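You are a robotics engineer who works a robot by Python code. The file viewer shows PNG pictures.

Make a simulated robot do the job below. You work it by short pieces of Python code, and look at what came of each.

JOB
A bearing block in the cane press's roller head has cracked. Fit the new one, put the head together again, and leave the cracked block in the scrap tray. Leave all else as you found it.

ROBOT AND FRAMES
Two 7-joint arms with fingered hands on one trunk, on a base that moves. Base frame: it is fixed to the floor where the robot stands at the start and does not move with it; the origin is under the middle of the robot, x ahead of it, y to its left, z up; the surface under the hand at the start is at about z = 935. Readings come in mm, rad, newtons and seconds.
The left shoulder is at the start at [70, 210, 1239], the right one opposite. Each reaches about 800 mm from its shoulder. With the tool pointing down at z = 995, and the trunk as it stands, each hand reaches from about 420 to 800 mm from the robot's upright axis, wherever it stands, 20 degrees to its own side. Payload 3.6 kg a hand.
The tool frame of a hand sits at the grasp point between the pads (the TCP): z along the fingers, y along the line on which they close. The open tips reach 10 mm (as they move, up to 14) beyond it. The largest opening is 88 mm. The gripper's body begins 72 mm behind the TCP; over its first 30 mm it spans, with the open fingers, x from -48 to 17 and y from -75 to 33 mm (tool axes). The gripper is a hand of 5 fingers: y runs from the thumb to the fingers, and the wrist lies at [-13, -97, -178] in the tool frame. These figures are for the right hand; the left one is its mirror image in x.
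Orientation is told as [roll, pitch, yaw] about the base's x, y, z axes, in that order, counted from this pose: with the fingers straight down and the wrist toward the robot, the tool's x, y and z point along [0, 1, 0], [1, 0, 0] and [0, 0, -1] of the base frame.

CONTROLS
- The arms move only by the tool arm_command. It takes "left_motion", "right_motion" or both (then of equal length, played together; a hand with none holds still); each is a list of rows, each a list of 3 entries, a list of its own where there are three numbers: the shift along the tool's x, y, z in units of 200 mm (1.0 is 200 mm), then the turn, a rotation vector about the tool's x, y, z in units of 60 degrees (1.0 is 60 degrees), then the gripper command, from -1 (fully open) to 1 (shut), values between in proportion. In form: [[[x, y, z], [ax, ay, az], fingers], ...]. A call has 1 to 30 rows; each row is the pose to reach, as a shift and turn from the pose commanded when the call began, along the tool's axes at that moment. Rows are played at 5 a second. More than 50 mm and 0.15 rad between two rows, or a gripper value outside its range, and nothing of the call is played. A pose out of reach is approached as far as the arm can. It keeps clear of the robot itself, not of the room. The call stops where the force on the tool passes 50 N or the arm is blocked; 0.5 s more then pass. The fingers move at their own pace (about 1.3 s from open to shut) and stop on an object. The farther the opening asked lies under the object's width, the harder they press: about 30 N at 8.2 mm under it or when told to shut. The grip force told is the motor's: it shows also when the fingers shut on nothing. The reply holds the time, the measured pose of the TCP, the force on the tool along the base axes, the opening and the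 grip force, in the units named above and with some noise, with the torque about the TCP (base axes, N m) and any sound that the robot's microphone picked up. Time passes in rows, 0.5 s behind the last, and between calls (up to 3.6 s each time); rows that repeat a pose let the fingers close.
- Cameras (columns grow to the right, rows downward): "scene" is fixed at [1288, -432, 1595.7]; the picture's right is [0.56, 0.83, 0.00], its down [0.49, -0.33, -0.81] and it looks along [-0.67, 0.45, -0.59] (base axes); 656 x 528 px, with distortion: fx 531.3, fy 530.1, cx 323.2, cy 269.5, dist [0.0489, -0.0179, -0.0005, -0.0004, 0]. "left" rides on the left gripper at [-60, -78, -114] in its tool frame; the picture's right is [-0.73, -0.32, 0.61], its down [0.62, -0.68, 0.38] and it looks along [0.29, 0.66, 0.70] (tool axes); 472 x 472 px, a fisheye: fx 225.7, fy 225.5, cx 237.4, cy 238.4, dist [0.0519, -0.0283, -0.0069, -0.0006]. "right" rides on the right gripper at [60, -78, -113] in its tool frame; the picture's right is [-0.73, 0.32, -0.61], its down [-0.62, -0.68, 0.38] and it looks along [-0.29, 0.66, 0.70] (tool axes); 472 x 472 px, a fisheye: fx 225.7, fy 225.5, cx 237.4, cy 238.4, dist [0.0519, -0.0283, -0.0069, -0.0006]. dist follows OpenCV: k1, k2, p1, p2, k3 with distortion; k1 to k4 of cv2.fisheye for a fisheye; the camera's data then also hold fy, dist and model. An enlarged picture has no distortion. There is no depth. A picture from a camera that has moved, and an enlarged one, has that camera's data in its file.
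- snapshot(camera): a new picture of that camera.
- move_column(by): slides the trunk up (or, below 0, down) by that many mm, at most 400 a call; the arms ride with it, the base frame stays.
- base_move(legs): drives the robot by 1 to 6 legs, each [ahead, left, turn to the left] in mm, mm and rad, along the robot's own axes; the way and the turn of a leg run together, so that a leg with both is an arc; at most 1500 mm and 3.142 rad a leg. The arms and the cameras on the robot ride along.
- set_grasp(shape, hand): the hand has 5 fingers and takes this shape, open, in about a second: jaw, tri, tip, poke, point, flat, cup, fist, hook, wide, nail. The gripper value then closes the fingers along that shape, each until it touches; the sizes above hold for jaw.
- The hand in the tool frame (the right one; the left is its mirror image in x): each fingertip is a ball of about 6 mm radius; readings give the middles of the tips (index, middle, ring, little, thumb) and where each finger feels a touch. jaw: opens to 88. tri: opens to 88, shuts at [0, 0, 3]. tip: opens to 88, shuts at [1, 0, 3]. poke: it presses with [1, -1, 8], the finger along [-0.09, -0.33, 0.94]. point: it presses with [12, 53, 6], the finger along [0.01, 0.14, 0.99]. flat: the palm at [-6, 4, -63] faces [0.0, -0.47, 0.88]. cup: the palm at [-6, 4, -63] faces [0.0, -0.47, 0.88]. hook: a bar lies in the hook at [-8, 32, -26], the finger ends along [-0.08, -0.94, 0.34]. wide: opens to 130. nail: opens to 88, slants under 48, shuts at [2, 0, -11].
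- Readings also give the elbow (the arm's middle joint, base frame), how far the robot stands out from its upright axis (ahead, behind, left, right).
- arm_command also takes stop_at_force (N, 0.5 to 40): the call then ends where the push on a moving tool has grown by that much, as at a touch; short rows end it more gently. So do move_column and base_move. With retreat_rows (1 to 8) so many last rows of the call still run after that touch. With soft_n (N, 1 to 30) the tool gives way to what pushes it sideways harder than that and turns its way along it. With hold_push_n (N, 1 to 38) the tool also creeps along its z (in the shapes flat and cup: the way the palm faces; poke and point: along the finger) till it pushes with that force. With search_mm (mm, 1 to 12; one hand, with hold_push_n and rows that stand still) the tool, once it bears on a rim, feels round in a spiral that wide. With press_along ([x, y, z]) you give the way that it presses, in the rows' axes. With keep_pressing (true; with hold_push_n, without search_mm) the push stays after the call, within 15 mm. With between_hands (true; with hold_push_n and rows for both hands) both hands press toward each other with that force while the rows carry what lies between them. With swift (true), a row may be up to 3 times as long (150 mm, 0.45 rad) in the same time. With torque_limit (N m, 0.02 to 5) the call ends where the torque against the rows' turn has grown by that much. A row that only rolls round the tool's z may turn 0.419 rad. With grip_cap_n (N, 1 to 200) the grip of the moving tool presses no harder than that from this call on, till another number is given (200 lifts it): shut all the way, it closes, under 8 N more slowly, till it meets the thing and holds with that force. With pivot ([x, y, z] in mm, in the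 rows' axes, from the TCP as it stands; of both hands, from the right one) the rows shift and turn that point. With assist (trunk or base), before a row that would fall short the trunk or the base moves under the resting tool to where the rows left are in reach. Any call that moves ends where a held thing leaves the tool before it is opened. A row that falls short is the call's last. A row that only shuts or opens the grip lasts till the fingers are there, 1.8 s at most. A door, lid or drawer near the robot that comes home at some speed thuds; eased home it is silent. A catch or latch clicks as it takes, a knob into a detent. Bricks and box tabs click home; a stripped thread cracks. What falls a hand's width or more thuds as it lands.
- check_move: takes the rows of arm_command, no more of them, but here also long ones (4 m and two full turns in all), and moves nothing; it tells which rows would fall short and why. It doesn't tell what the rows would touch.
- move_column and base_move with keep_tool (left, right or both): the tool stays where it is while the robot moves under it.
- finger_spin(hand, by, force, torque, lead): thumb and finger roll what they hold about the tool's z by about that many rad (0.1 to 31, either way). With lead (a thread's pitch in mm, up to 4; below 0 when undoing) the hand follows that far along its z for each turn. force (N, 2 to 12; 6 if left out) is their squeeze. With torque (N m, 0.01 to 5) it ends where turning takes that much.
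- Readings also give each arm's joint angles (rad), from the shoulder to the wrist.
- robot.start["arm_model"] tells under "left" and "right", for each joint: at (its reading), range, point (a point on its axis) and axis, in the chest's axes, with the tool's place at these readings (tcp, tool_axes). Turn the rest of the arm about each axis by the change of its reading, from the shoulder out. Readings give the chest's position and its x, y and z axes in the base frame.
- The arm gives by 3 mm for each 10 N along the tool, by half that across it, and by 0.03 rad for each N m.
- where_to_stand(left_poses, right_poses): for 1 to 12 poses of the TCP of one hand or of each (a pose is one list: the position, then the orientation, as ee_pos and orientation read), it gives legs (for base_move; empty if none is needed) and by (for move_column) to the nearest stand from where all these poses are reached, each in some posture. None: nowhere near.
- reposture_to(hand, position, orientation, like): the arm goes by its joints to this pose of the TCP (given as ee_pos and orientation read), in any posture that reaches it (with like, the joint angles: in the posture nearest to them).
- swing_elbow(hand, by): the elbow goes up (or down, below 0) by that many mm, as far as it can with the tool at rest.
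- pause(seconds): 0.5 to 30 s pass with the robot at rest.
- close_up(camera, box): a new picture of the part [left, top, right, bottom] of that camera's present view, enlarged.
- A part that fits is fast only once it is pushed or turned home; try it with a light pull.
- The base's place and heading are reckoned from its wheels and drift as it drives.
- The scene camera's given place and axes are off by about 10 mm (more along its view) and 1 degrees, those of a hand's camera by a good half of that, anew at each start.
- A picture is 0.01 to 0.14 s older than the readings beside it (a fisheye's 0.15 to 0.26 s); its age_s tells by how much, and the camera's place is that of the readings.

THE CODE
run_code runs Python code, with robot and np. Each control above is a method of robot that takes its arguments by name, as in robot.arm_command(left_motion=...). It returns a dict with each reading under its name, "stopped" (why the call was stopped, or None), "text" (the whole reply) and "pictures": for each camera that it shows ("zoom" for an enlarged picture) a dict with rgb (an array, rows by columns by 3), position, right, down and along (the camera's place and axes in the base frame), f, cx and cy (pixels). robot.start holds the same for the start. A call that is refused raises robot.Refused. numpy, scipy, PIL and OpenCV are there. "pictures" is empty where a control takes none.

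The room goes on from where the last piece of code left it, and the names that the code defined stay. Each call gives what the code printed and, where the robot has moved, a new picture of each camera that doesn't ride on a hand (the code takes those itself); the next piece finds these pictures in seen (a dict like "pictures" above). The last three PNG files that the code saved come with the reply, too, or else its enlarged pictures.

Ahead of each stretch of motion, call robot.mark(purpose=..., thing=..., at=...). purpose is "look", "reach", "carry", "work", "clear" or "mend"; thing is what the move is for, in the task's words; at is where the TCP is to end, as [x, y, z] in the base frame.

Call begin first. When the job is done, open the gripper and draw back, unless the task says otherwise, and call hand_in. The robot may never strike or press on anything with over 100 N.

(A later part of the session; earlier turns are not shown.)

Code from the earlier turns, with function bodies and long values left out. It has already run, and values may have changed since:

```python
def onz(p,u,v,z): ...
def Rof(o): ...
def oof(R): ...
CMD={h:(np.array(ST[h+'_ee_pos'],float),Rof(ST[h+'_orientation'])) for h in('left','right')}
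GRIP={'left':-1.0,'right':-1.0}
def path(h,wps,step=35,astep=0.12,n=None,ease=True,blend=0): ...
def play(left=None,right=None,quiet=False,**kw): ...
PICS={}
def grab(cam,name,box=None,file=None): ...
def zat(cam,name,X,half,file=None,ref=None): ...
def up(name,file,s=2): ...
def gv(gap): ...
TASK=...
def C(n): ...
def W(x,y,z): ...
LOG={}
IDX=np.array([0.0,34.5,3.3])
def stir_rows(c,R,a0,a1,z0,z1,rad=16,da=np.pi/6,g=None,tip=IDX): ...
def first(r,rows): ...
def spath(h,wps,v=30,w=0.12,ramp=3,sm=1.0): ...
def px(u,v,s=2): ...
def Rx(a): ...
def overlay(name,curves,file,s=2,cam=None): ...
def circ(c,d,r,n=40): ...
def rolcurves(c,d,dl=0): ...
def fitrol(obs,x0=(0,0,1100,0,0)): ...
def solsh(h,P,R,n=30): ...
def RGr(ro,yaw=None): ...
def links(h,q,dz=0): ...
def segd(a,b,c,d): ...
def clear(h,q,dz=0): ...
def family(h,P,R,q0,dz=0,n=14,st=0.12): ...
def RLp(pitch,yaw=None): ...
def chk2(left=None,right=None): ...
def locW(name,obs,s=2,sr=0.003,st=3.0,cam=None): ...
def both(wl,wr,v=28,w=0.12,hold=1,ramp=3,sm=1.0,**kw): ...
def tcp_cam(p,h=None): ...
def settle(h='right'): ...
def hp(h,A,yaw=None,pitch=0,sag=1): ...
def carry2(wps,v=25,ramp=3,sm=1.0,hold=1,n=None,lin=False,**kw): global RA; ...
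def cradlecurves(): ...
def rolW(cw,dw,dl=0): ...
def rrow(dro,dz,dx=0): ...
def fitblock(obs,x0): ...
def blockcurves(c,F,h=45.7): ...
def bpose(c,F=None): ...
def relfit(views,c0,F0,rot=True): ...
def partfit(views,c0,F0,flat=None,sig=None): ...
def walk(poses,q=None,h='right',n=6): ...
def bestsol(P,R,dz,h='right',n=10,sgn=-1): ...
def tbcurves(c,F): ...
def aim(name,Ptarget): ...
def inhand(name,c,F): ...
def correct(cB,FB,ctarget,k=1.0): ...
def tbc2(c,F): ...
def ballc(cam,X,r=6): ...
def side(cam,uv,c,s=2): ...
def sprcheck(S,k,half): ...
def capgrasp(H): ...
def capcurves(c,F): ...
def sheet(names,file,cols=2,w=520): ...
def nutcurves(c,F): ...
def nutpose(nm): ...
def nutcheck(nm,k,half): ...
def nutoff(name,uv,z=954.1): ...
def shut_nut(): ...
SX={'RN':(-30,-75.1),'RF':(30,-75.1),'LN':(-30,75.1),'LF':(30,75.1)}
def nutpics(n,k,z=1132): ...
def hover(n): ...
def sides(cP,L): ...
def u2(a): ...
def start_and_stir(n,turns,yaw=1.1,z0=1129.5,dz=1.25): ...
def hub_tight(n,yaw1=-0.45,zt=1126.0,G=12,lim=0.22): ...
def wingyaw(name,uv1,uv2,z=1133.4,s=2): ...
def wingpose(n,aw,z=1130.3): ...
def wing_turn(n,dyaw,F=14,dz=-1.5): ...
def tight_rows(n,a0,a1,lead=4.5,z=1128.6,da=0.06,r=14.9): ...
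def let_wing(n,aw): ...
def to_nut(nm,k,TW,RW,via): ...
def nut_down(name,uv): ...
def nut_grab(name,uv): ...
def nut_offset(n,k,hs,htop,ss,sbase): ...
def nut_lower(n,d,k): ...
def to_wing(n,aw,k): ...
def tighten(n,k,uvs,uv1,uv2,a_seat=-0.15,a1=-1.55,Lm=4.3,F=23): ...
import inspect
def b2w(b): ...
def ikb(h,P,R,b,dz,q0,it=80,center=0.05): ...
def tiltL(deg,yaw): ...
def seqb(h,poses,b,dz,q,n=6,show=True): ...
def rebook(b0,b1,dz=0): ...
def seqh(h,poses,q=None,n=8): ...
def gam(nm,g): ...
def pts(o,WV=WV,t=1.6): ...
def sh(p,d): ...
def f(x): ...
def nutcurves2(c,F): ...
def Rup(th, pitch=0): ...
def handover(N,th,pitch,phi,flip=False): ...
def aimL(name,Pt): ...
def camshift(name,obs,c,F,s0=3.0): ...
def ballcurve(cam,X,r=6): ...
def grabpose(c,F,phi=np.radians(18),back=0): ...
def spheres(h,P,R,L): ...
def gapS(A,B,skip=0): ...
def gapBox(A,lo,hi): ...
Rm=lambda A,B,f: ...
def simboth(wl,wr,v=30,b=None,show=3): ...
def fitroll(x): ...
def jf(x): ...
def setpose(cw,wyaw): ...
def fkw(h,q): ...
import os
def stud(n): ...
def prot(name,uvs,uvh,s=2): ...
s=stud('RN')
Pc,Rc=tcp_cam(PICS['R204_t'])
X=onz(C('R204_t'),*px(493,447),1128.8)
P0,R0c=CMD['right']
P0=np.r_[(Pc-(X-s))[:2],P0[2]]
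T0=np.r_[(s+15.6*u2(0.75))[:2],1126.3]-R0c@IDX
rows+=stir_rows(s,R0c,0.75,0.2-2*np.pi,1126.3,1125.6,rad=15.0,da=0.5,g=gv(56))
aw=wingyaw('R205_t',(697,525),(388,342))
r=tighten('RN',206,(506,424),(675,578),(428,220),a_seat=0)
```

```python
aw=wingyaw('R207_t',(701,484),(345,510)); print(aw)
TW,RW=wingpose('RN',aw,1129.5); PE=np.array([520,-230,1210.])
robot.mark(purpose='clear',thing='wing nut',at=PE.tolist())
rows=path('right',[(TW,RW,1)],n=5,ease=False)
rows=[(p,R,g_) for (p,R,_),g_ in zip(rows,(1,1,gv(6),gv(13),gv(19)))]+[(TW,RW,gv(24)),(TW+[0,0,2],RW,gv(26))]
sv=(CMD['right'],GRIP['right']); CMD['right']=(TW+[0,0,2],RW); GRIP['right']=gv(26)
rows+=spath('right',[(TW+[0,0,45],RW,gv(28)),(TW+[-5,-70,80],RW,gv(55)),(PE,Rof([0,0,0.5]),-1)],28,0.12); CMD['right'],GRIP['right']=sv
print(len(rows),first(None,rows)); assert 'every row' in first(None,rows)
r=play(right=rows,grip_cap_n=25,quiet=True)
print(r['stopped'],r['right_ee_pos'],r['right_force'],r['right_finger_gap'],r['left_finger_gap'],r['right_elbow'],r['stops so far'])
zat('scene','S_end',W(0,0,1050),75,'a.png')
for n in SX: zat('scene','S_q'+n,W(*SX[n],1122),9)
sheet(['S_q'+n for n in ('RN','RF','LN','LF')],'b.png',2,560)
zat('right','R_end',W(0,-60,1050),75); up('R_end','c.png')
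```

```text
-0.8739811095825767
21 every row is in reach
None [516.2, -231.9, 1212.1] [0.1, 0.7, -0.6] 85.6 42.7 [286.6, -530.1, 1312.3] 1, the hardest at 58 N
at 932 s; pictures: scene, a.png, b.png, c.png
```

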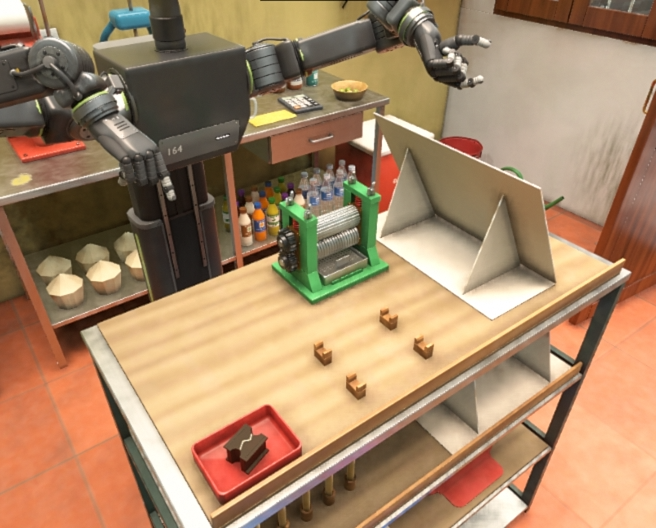

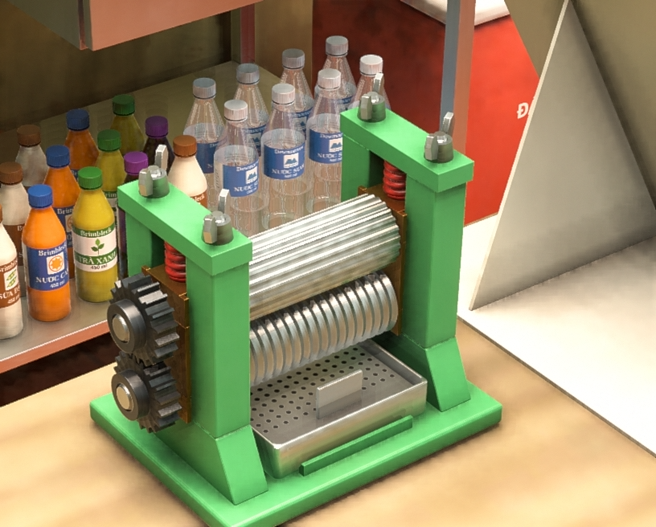

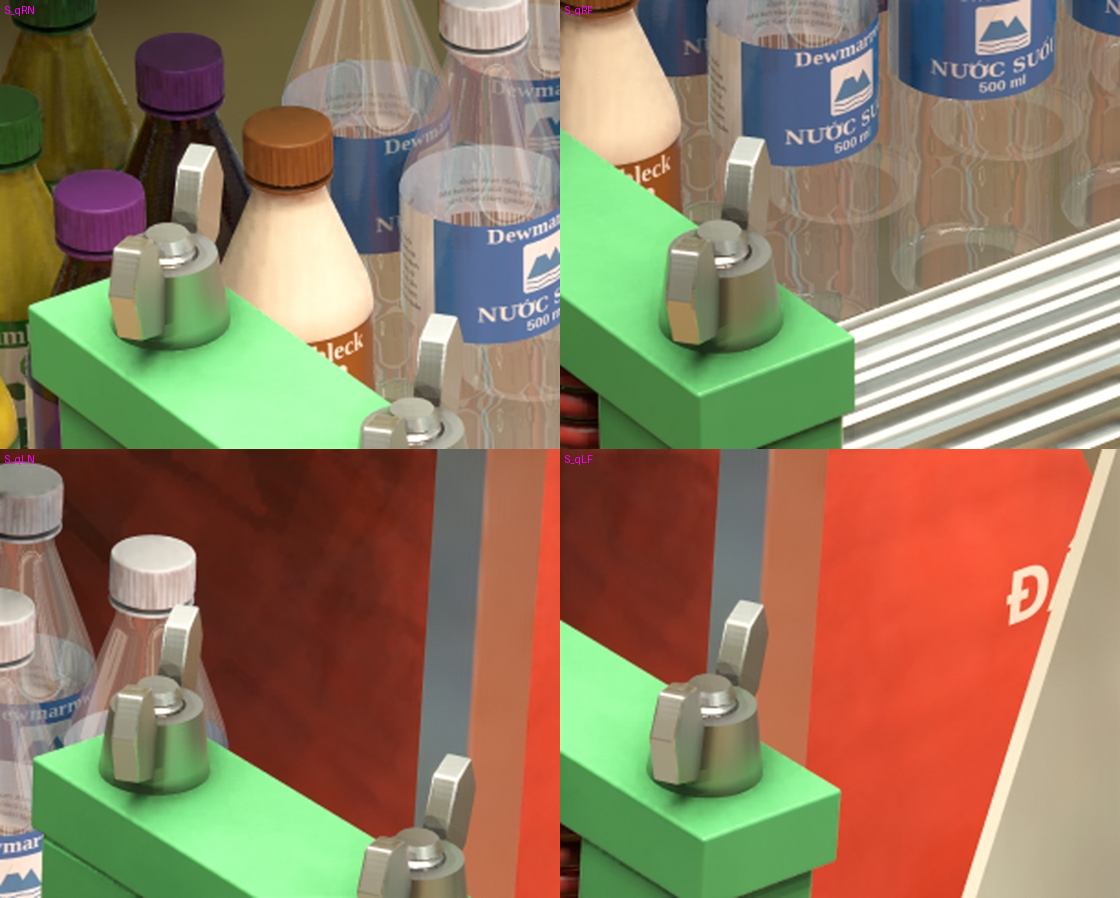

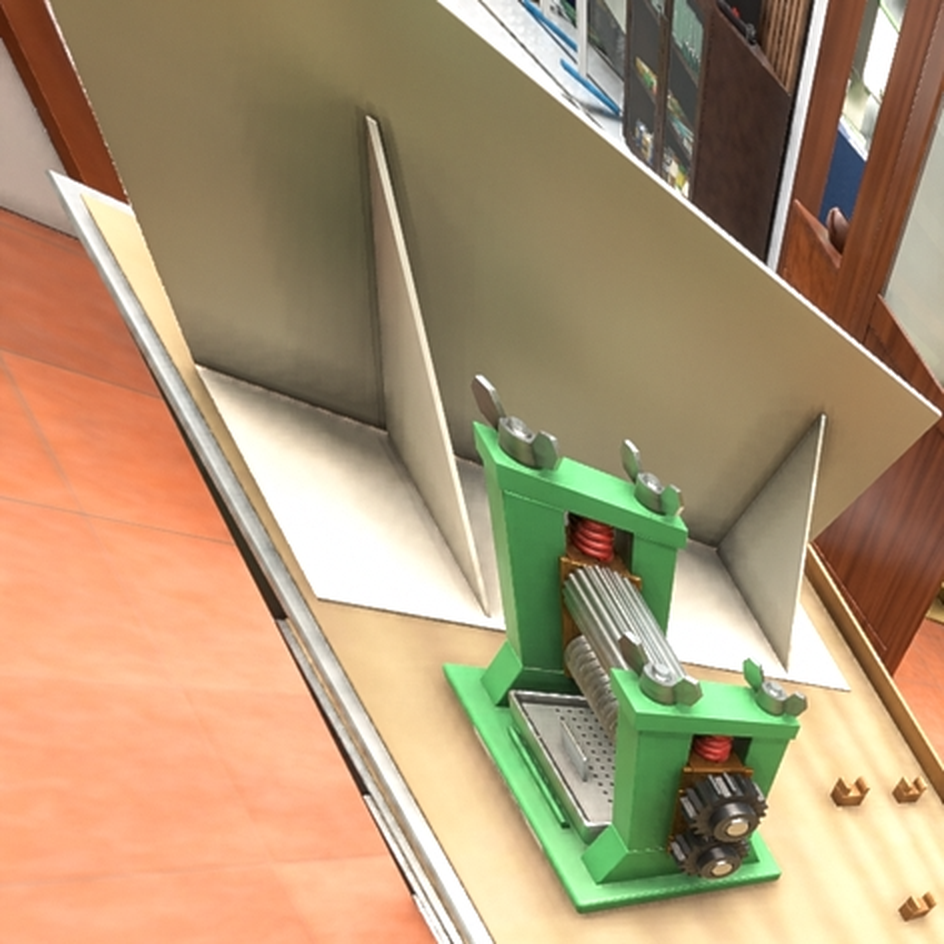

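```python
zat('scene','S_gend',W(0,-105,1035),24); zat('right','R_gend',W(0,-105,1040),22)
sheet(['S_gear0','S_g26','S_gend','R_gend'],'a.png',2,600)
PICS['S_start']=dict(robot.start['pictures']['scene']); grab('scene','S_fin'); sheet(['S_start','S_fin'],'b.png',2,656)
print([k for k in PICS if 'sheet' in k.lower() or 'board' in k.lower() or 'card' in k.lower()], list(PICS)[:14])
```

```text
[] ['L1_top', 'L1_new', 'L2', 'L2_face', 'S_capR', 'S_capL', 'L2_all', 'R0_capR', 'R0_capL', 'R0_new', 'R1', 'R1_capR', 'R1_capL', 'R1_tips']
at 932 s; pictures: a.png, b.png
```

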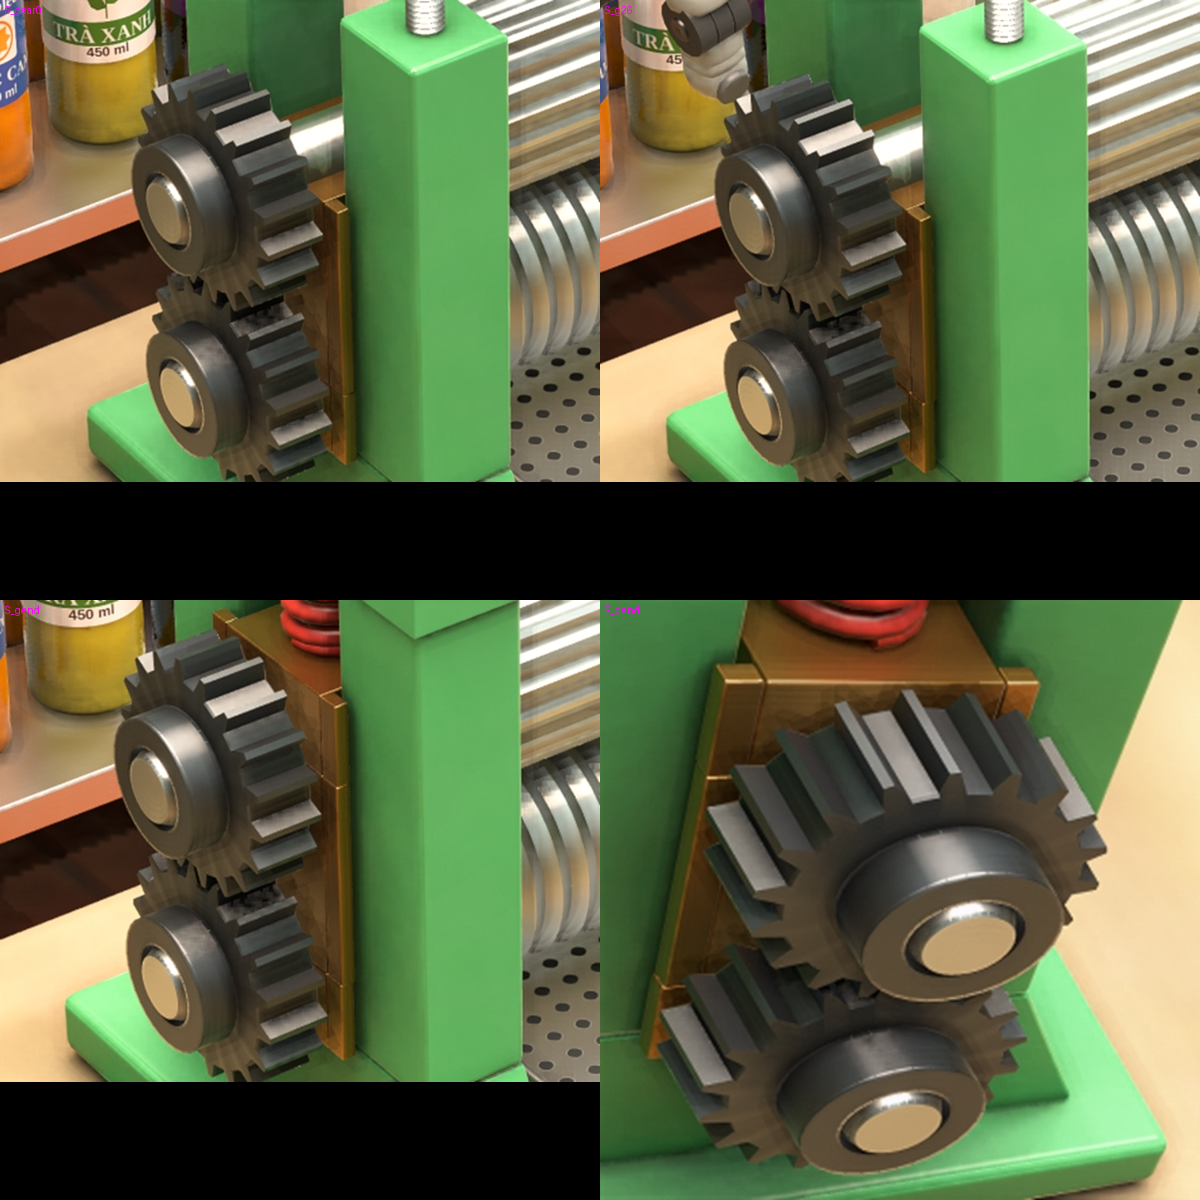

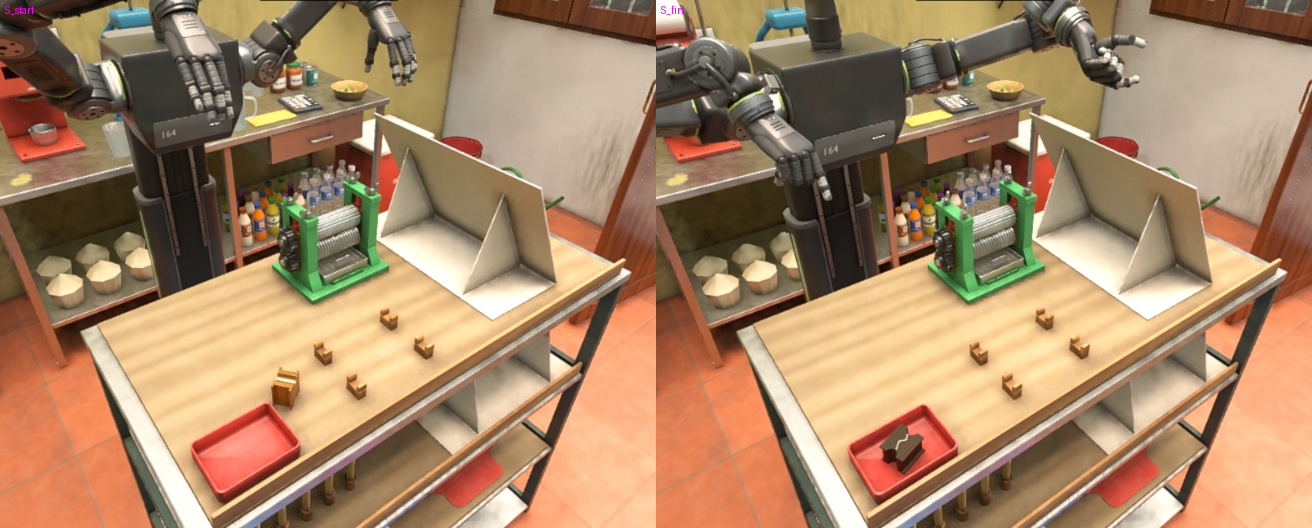

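```python
robot.mark(purpose='clear',thing='wing nut',at=CMD['left'][0].tolist())
r=play(left=[(*CMD['left'],-1)],quiet=True); print(r['left_finger_gap'],r['right_finger_gap'],r.get('left_touch'),r.get('right_touch'),r['stops so far'])
zat('scene','S_capR2',W(0,-75.1,1112),20); zat('scene','S_capL2',W(0,75.1,1112),20)
sheet(['S_capR','S_capR2','S_capL','S_capL2'],'a.png',2,620); zat('scene','S_tray',(865,-262,960),55,'b.png')
```

```text
81.6 85.6 None None 1, the hardest at 58 N
at 938 s; pictures: scene, a.png, b.png
```

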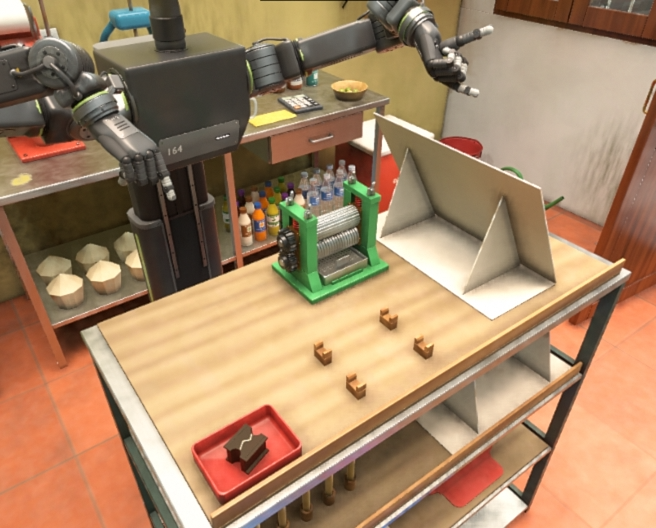

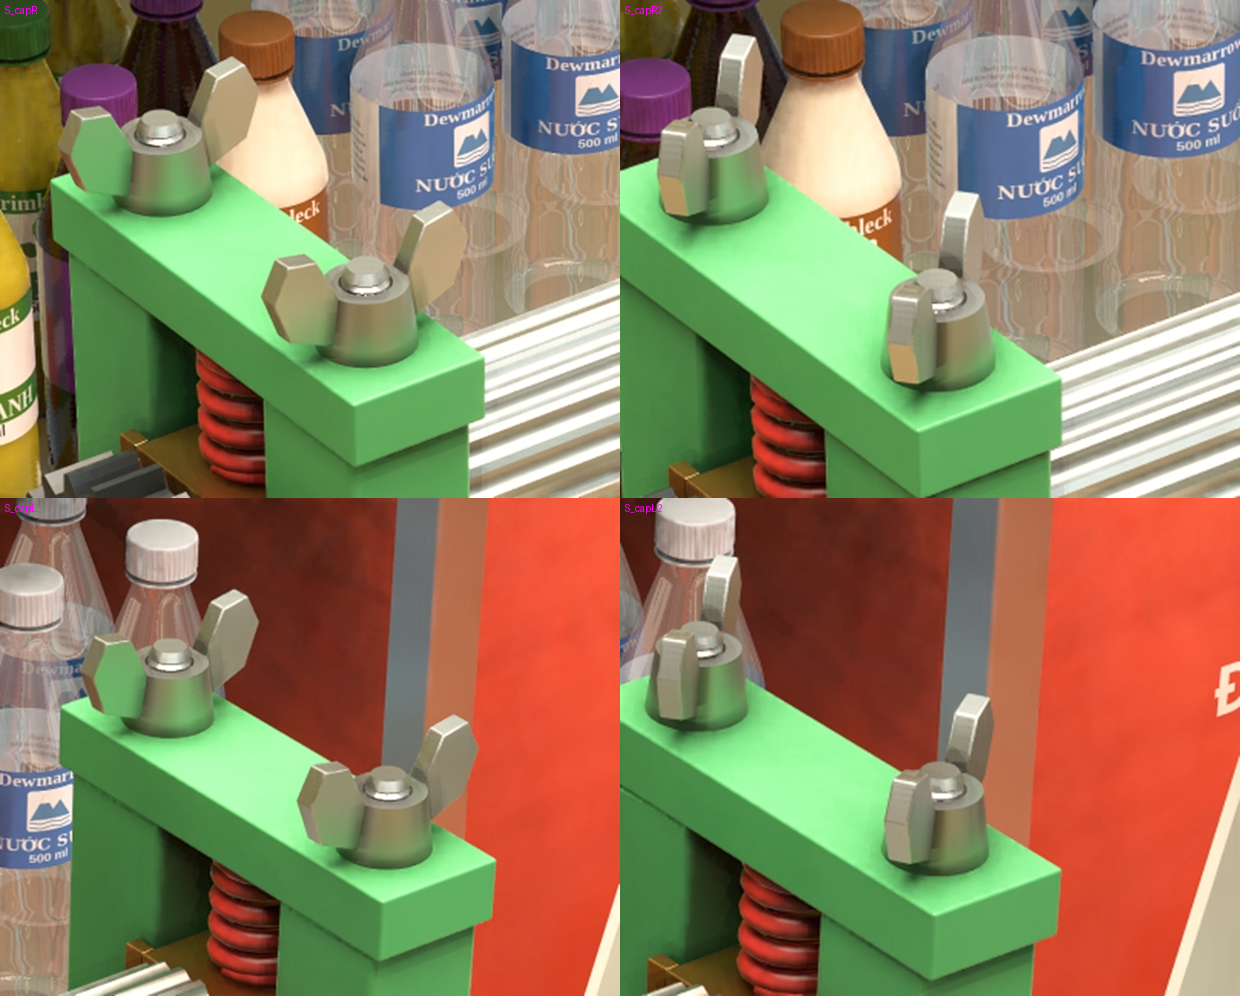

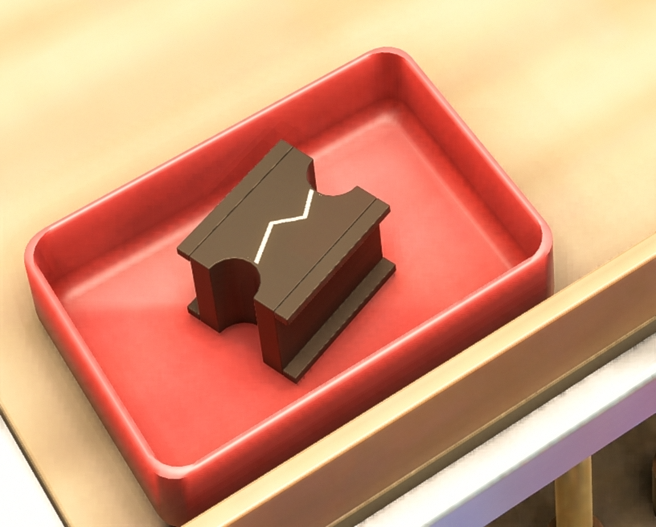

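```python
import types
fs=[k for k,v in globals().items() if isinstance(v,types.FunctionType) and v.__module__==globals()['tighten'].__module__]
print(fs)
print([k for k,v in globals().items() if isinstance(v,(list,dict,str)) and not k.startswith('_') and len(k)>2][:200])
print(list(PICS)[:110])
for nm,uv in (('S_capR',[((84,118),(228,64)),((293,261),(438,207))]),):
    s_=620/656
    for a_,b_ in uv: print(wingyaw(nm,a_,b_,1133.4,s_))
```

```text
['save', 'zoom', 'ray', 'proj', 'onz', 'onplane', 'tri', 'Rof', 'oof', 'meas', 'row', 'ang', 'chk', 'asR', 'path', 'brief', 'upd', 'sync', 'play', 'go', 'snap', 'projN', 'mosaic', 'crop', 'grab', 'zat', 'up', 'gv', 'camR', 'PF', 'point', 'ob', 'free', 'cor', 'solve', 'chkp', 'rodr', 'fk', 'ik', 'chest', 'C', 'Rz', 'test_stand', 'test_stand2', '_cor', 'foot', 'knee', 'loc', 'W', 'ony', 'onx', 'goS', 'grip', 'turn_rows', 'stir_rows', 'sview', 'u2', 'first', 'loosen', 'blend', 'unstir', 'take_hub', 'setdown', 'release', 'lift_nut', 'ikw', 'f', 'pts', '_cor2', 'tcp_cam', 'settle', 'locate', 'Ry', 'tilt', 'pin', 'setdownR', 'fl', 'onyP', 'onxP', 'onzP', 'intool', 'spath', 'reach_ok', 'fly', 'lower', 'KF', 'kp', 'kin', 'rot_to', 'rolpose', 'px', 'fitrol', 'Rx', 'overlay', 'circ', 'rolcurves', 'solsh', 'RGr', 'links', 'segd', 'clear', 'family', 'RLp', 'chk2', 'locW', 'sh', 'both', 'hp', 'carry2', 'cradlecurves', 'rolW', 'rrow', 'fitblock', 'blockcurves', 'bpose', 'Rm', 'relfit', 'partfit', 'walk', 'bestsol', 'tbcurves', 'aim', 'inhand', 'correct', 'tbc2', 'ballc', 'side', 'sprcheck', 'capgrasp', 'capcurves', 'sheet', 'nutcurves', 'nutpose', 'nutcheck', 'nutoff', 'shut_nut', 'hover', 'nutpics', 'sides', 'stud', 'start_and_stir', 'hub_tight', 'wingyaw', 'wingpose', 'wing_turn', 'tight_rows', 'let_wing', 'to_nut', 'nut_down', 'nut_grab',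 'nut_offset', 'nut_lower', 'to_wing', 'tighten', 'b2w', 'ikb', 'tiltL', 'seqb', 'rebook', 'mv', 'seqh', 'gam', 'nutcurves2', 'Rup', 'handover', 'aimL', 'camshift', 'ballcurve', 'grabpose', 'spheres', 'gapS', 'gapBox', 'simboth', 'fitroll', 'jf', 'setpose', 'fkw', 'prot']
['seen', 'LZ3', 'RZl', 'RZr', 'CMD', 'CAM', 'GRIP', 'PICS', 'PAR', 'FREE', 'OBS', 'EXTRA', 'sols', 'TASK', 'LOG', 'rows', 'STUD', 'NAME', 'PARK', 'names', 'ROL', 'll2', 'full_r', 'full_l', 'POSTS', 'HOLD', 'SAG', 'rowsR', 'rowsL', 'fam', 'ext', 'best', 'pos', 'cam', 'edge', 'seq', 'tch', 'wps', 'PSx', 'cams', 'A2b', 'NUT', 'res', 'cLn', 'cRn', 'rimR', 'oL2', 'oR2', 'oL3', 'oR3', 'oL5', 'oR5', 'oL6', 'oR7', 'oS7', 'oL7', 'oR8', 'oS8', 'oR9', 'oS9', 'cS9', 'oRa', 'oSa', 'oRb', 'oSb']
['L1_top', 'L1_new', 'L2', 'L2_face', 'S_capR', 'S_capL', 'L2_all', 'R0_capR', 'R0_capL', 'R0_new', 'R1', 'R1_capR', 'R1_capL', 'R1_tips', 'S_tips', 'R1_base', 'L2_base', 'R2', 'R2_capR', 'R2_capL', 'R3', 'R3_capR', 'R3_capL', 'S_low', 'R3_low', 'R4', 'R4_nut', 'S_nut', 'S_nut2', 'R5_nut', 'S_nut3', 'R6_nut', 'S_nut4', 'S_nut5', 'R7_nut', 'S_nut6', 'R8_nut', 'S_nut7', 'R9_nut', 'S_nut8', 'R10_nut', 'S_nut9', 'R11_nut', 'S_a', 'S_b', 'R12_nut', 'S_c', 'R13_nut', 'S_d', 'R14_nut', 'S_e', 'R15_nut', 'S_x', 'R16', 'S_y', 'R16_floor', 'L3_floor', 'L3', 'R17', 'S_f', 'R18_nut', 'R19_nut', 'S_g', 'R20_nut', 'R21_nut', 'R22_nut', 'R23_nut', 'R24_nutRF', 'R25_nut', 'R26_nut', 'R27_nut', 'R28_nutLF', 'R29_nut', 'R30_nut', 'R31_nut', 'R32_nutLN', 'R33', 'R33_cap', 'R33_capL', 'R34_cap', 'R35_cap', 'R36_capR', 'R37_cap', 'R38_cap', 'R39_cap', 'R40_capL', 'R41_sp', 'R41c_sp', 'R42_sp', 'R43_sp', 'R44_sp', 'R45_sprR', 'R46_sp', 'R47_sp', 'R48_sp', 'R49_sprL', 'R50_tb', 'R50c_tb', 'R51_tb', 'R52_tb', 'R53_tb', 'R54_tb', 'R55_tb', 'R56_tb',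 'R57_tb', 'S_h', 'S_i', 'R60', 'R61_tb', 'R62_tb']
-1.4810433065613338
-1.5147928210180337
at 938 s; pictures: none, as the robot has not moved
```

```python
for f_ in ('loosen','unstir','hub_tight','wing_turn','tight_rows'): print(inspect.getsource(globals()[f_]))
print(type(LOG),len(LOG),str(LOG)[:1500]); print(str(TASK)[:300])
sheet(['R4_nut','R5_nut','R6_nut','R7_nut','R8_nut','R9_nut'],'a.png',3,420)
print([ (n,oof(PICS[n]['tcp'][1])[2].round(2),PICS[n]['tcp'][0]) for n in ['R4_nut','R5_nut','R6_nut','R7_nut','R8_nut','R9_nut']])
```

```text
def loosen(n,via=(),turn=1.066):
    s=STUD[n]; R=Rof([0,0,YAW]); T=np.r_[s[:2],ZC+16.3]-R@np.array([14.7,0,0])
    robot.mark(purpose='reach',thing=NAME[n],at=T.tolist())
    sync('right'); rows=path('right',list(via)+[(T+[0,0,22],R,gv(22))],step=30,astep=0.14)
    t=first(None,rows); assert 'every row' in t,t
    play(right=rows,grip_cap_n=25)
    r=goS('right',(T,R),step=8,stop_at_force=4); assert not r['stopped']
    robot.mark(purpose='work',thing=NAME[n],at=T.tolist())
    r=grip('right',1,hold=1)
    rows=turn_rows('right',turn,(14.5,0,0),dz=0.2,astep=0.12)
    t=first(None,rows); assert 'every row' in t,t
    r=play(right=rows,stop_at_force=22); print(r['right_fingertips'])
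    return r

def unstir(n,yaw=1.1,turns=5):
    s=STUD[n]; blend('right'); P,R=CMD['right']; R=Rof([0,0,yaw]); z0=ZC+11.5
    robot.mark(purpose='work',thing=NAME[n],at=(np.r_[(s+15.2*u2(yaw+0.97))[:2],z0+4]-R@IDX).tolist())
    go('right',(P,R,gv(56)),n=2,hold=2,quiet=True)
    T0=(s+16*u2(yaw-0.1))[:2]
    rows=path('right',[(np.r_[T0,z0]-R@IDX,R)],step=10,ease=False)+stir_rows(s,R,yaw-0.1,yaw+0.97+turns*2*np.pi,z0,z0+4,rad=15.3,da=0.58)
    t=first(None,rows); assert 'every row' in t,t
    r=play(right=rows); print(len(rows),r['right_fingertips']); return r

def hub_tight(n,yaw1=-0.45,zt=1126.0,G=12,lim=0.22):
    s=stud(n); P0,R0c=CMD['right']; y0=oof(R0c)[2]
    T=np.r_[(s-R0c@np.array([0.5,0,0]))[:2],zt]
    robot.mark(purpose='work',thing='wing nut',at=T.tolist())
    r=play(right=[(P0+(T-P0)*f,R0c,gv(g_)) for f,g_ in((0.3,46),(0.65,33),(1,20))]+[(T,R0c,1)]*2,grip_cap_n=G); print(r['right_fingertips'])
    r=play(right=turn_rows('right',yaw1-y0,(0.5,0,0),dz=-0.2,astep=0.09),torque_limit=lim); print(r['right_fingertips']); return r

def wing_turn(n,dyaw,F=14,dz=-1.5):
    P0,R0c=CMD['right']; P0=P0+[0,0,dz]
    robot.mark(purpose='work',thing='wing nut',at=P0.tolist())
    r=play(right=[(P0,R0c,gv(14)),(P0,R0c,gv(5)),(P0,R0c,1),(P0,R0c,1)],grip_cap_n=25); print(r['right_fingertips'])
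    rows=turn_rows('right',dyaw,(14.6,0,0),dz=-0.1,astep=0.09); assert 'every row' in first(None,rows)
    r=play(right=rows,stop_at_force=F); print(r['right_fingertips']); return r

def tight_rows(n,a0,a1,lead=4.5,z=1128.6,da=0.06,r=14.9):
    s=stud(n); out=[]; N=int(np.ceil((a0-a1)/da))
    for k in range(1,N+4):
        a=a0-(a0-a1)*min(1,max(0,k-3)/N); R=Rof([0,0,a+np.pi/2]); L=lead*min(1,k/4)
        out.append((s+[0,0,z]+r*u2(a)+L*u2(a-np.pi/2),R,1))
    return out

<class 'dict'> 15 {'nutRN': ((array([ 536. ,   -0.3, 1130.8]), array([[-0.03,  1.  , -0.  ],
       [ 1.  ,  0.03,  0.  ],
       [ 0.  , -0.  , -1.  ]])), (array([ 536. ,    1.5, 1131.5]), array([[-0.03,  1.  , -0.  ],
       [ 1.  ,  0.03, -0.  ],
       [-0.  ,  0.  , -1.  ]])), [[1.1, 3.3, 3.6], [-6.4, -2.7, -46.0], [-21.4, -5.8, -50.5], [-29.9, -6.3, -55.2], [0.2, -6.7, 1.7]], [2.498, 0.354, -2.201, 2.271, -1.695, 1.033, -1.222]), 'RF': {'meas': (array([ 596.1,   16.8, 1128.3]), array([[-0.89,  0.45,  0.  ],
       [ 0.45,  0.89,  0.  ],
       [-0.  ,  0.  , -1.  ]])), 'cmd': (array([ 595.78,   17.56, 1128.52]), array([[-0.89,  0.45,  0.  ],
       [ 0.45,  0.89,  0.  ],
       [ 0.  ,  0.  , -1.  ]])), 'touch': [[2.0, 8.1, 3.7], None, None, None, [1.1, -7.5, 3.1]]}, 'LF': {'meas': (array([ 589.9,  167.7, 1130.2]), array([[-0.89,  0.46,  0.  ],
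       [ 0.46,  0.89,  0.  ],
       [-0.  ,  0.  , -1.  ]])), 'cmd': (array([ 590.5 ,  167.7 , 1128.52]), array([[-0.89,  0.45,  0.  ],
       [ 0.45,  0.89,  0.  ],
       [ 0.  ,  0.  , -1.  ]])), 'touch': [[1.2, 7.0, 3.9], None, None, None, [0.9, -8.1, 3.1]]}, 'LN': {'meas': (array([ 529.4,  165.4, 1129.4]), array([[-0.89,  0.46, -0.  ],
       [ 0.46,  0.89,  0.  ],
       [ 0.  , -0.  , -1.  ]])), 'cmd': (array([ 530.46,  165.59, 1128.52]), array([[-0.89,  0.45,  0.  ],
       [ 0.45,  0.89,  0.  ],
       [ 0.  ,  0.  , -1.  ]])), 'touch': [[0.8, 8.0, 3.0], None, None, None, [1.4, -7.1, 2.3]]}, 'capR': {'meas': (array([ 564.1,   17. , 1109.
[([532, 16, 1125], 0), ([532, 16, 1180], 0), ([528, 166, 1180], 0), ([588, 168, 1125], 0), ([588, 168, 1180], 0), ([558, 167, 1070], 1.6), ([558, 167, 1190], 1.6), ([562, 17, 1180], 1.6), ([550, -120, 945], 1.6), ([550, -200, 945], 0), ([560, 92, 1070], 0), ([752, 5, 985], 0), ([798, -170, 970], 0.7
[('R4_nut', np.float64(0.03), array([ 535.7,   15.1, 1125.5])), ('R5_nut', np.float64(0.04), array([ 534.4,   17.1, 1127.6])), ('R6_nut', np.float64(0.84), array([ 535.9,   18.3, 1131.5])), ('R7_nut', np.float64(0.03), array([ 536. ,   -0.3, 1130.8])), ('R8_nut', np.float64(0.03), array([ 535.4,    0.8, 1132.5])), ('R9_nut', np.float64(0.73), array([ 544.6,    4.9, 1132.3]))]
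at 938 s; pictures: a.png
```

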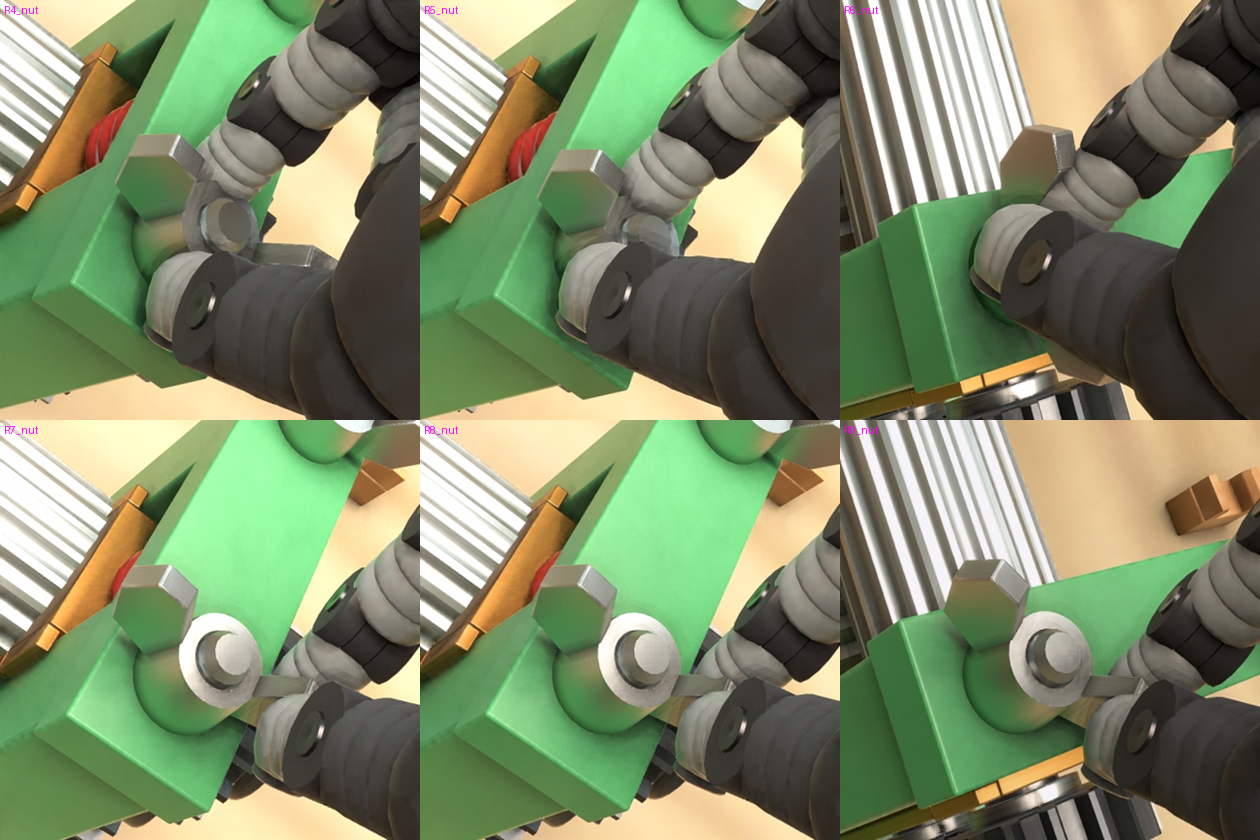

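Request:
hand_in()

```text
Handed in.
```

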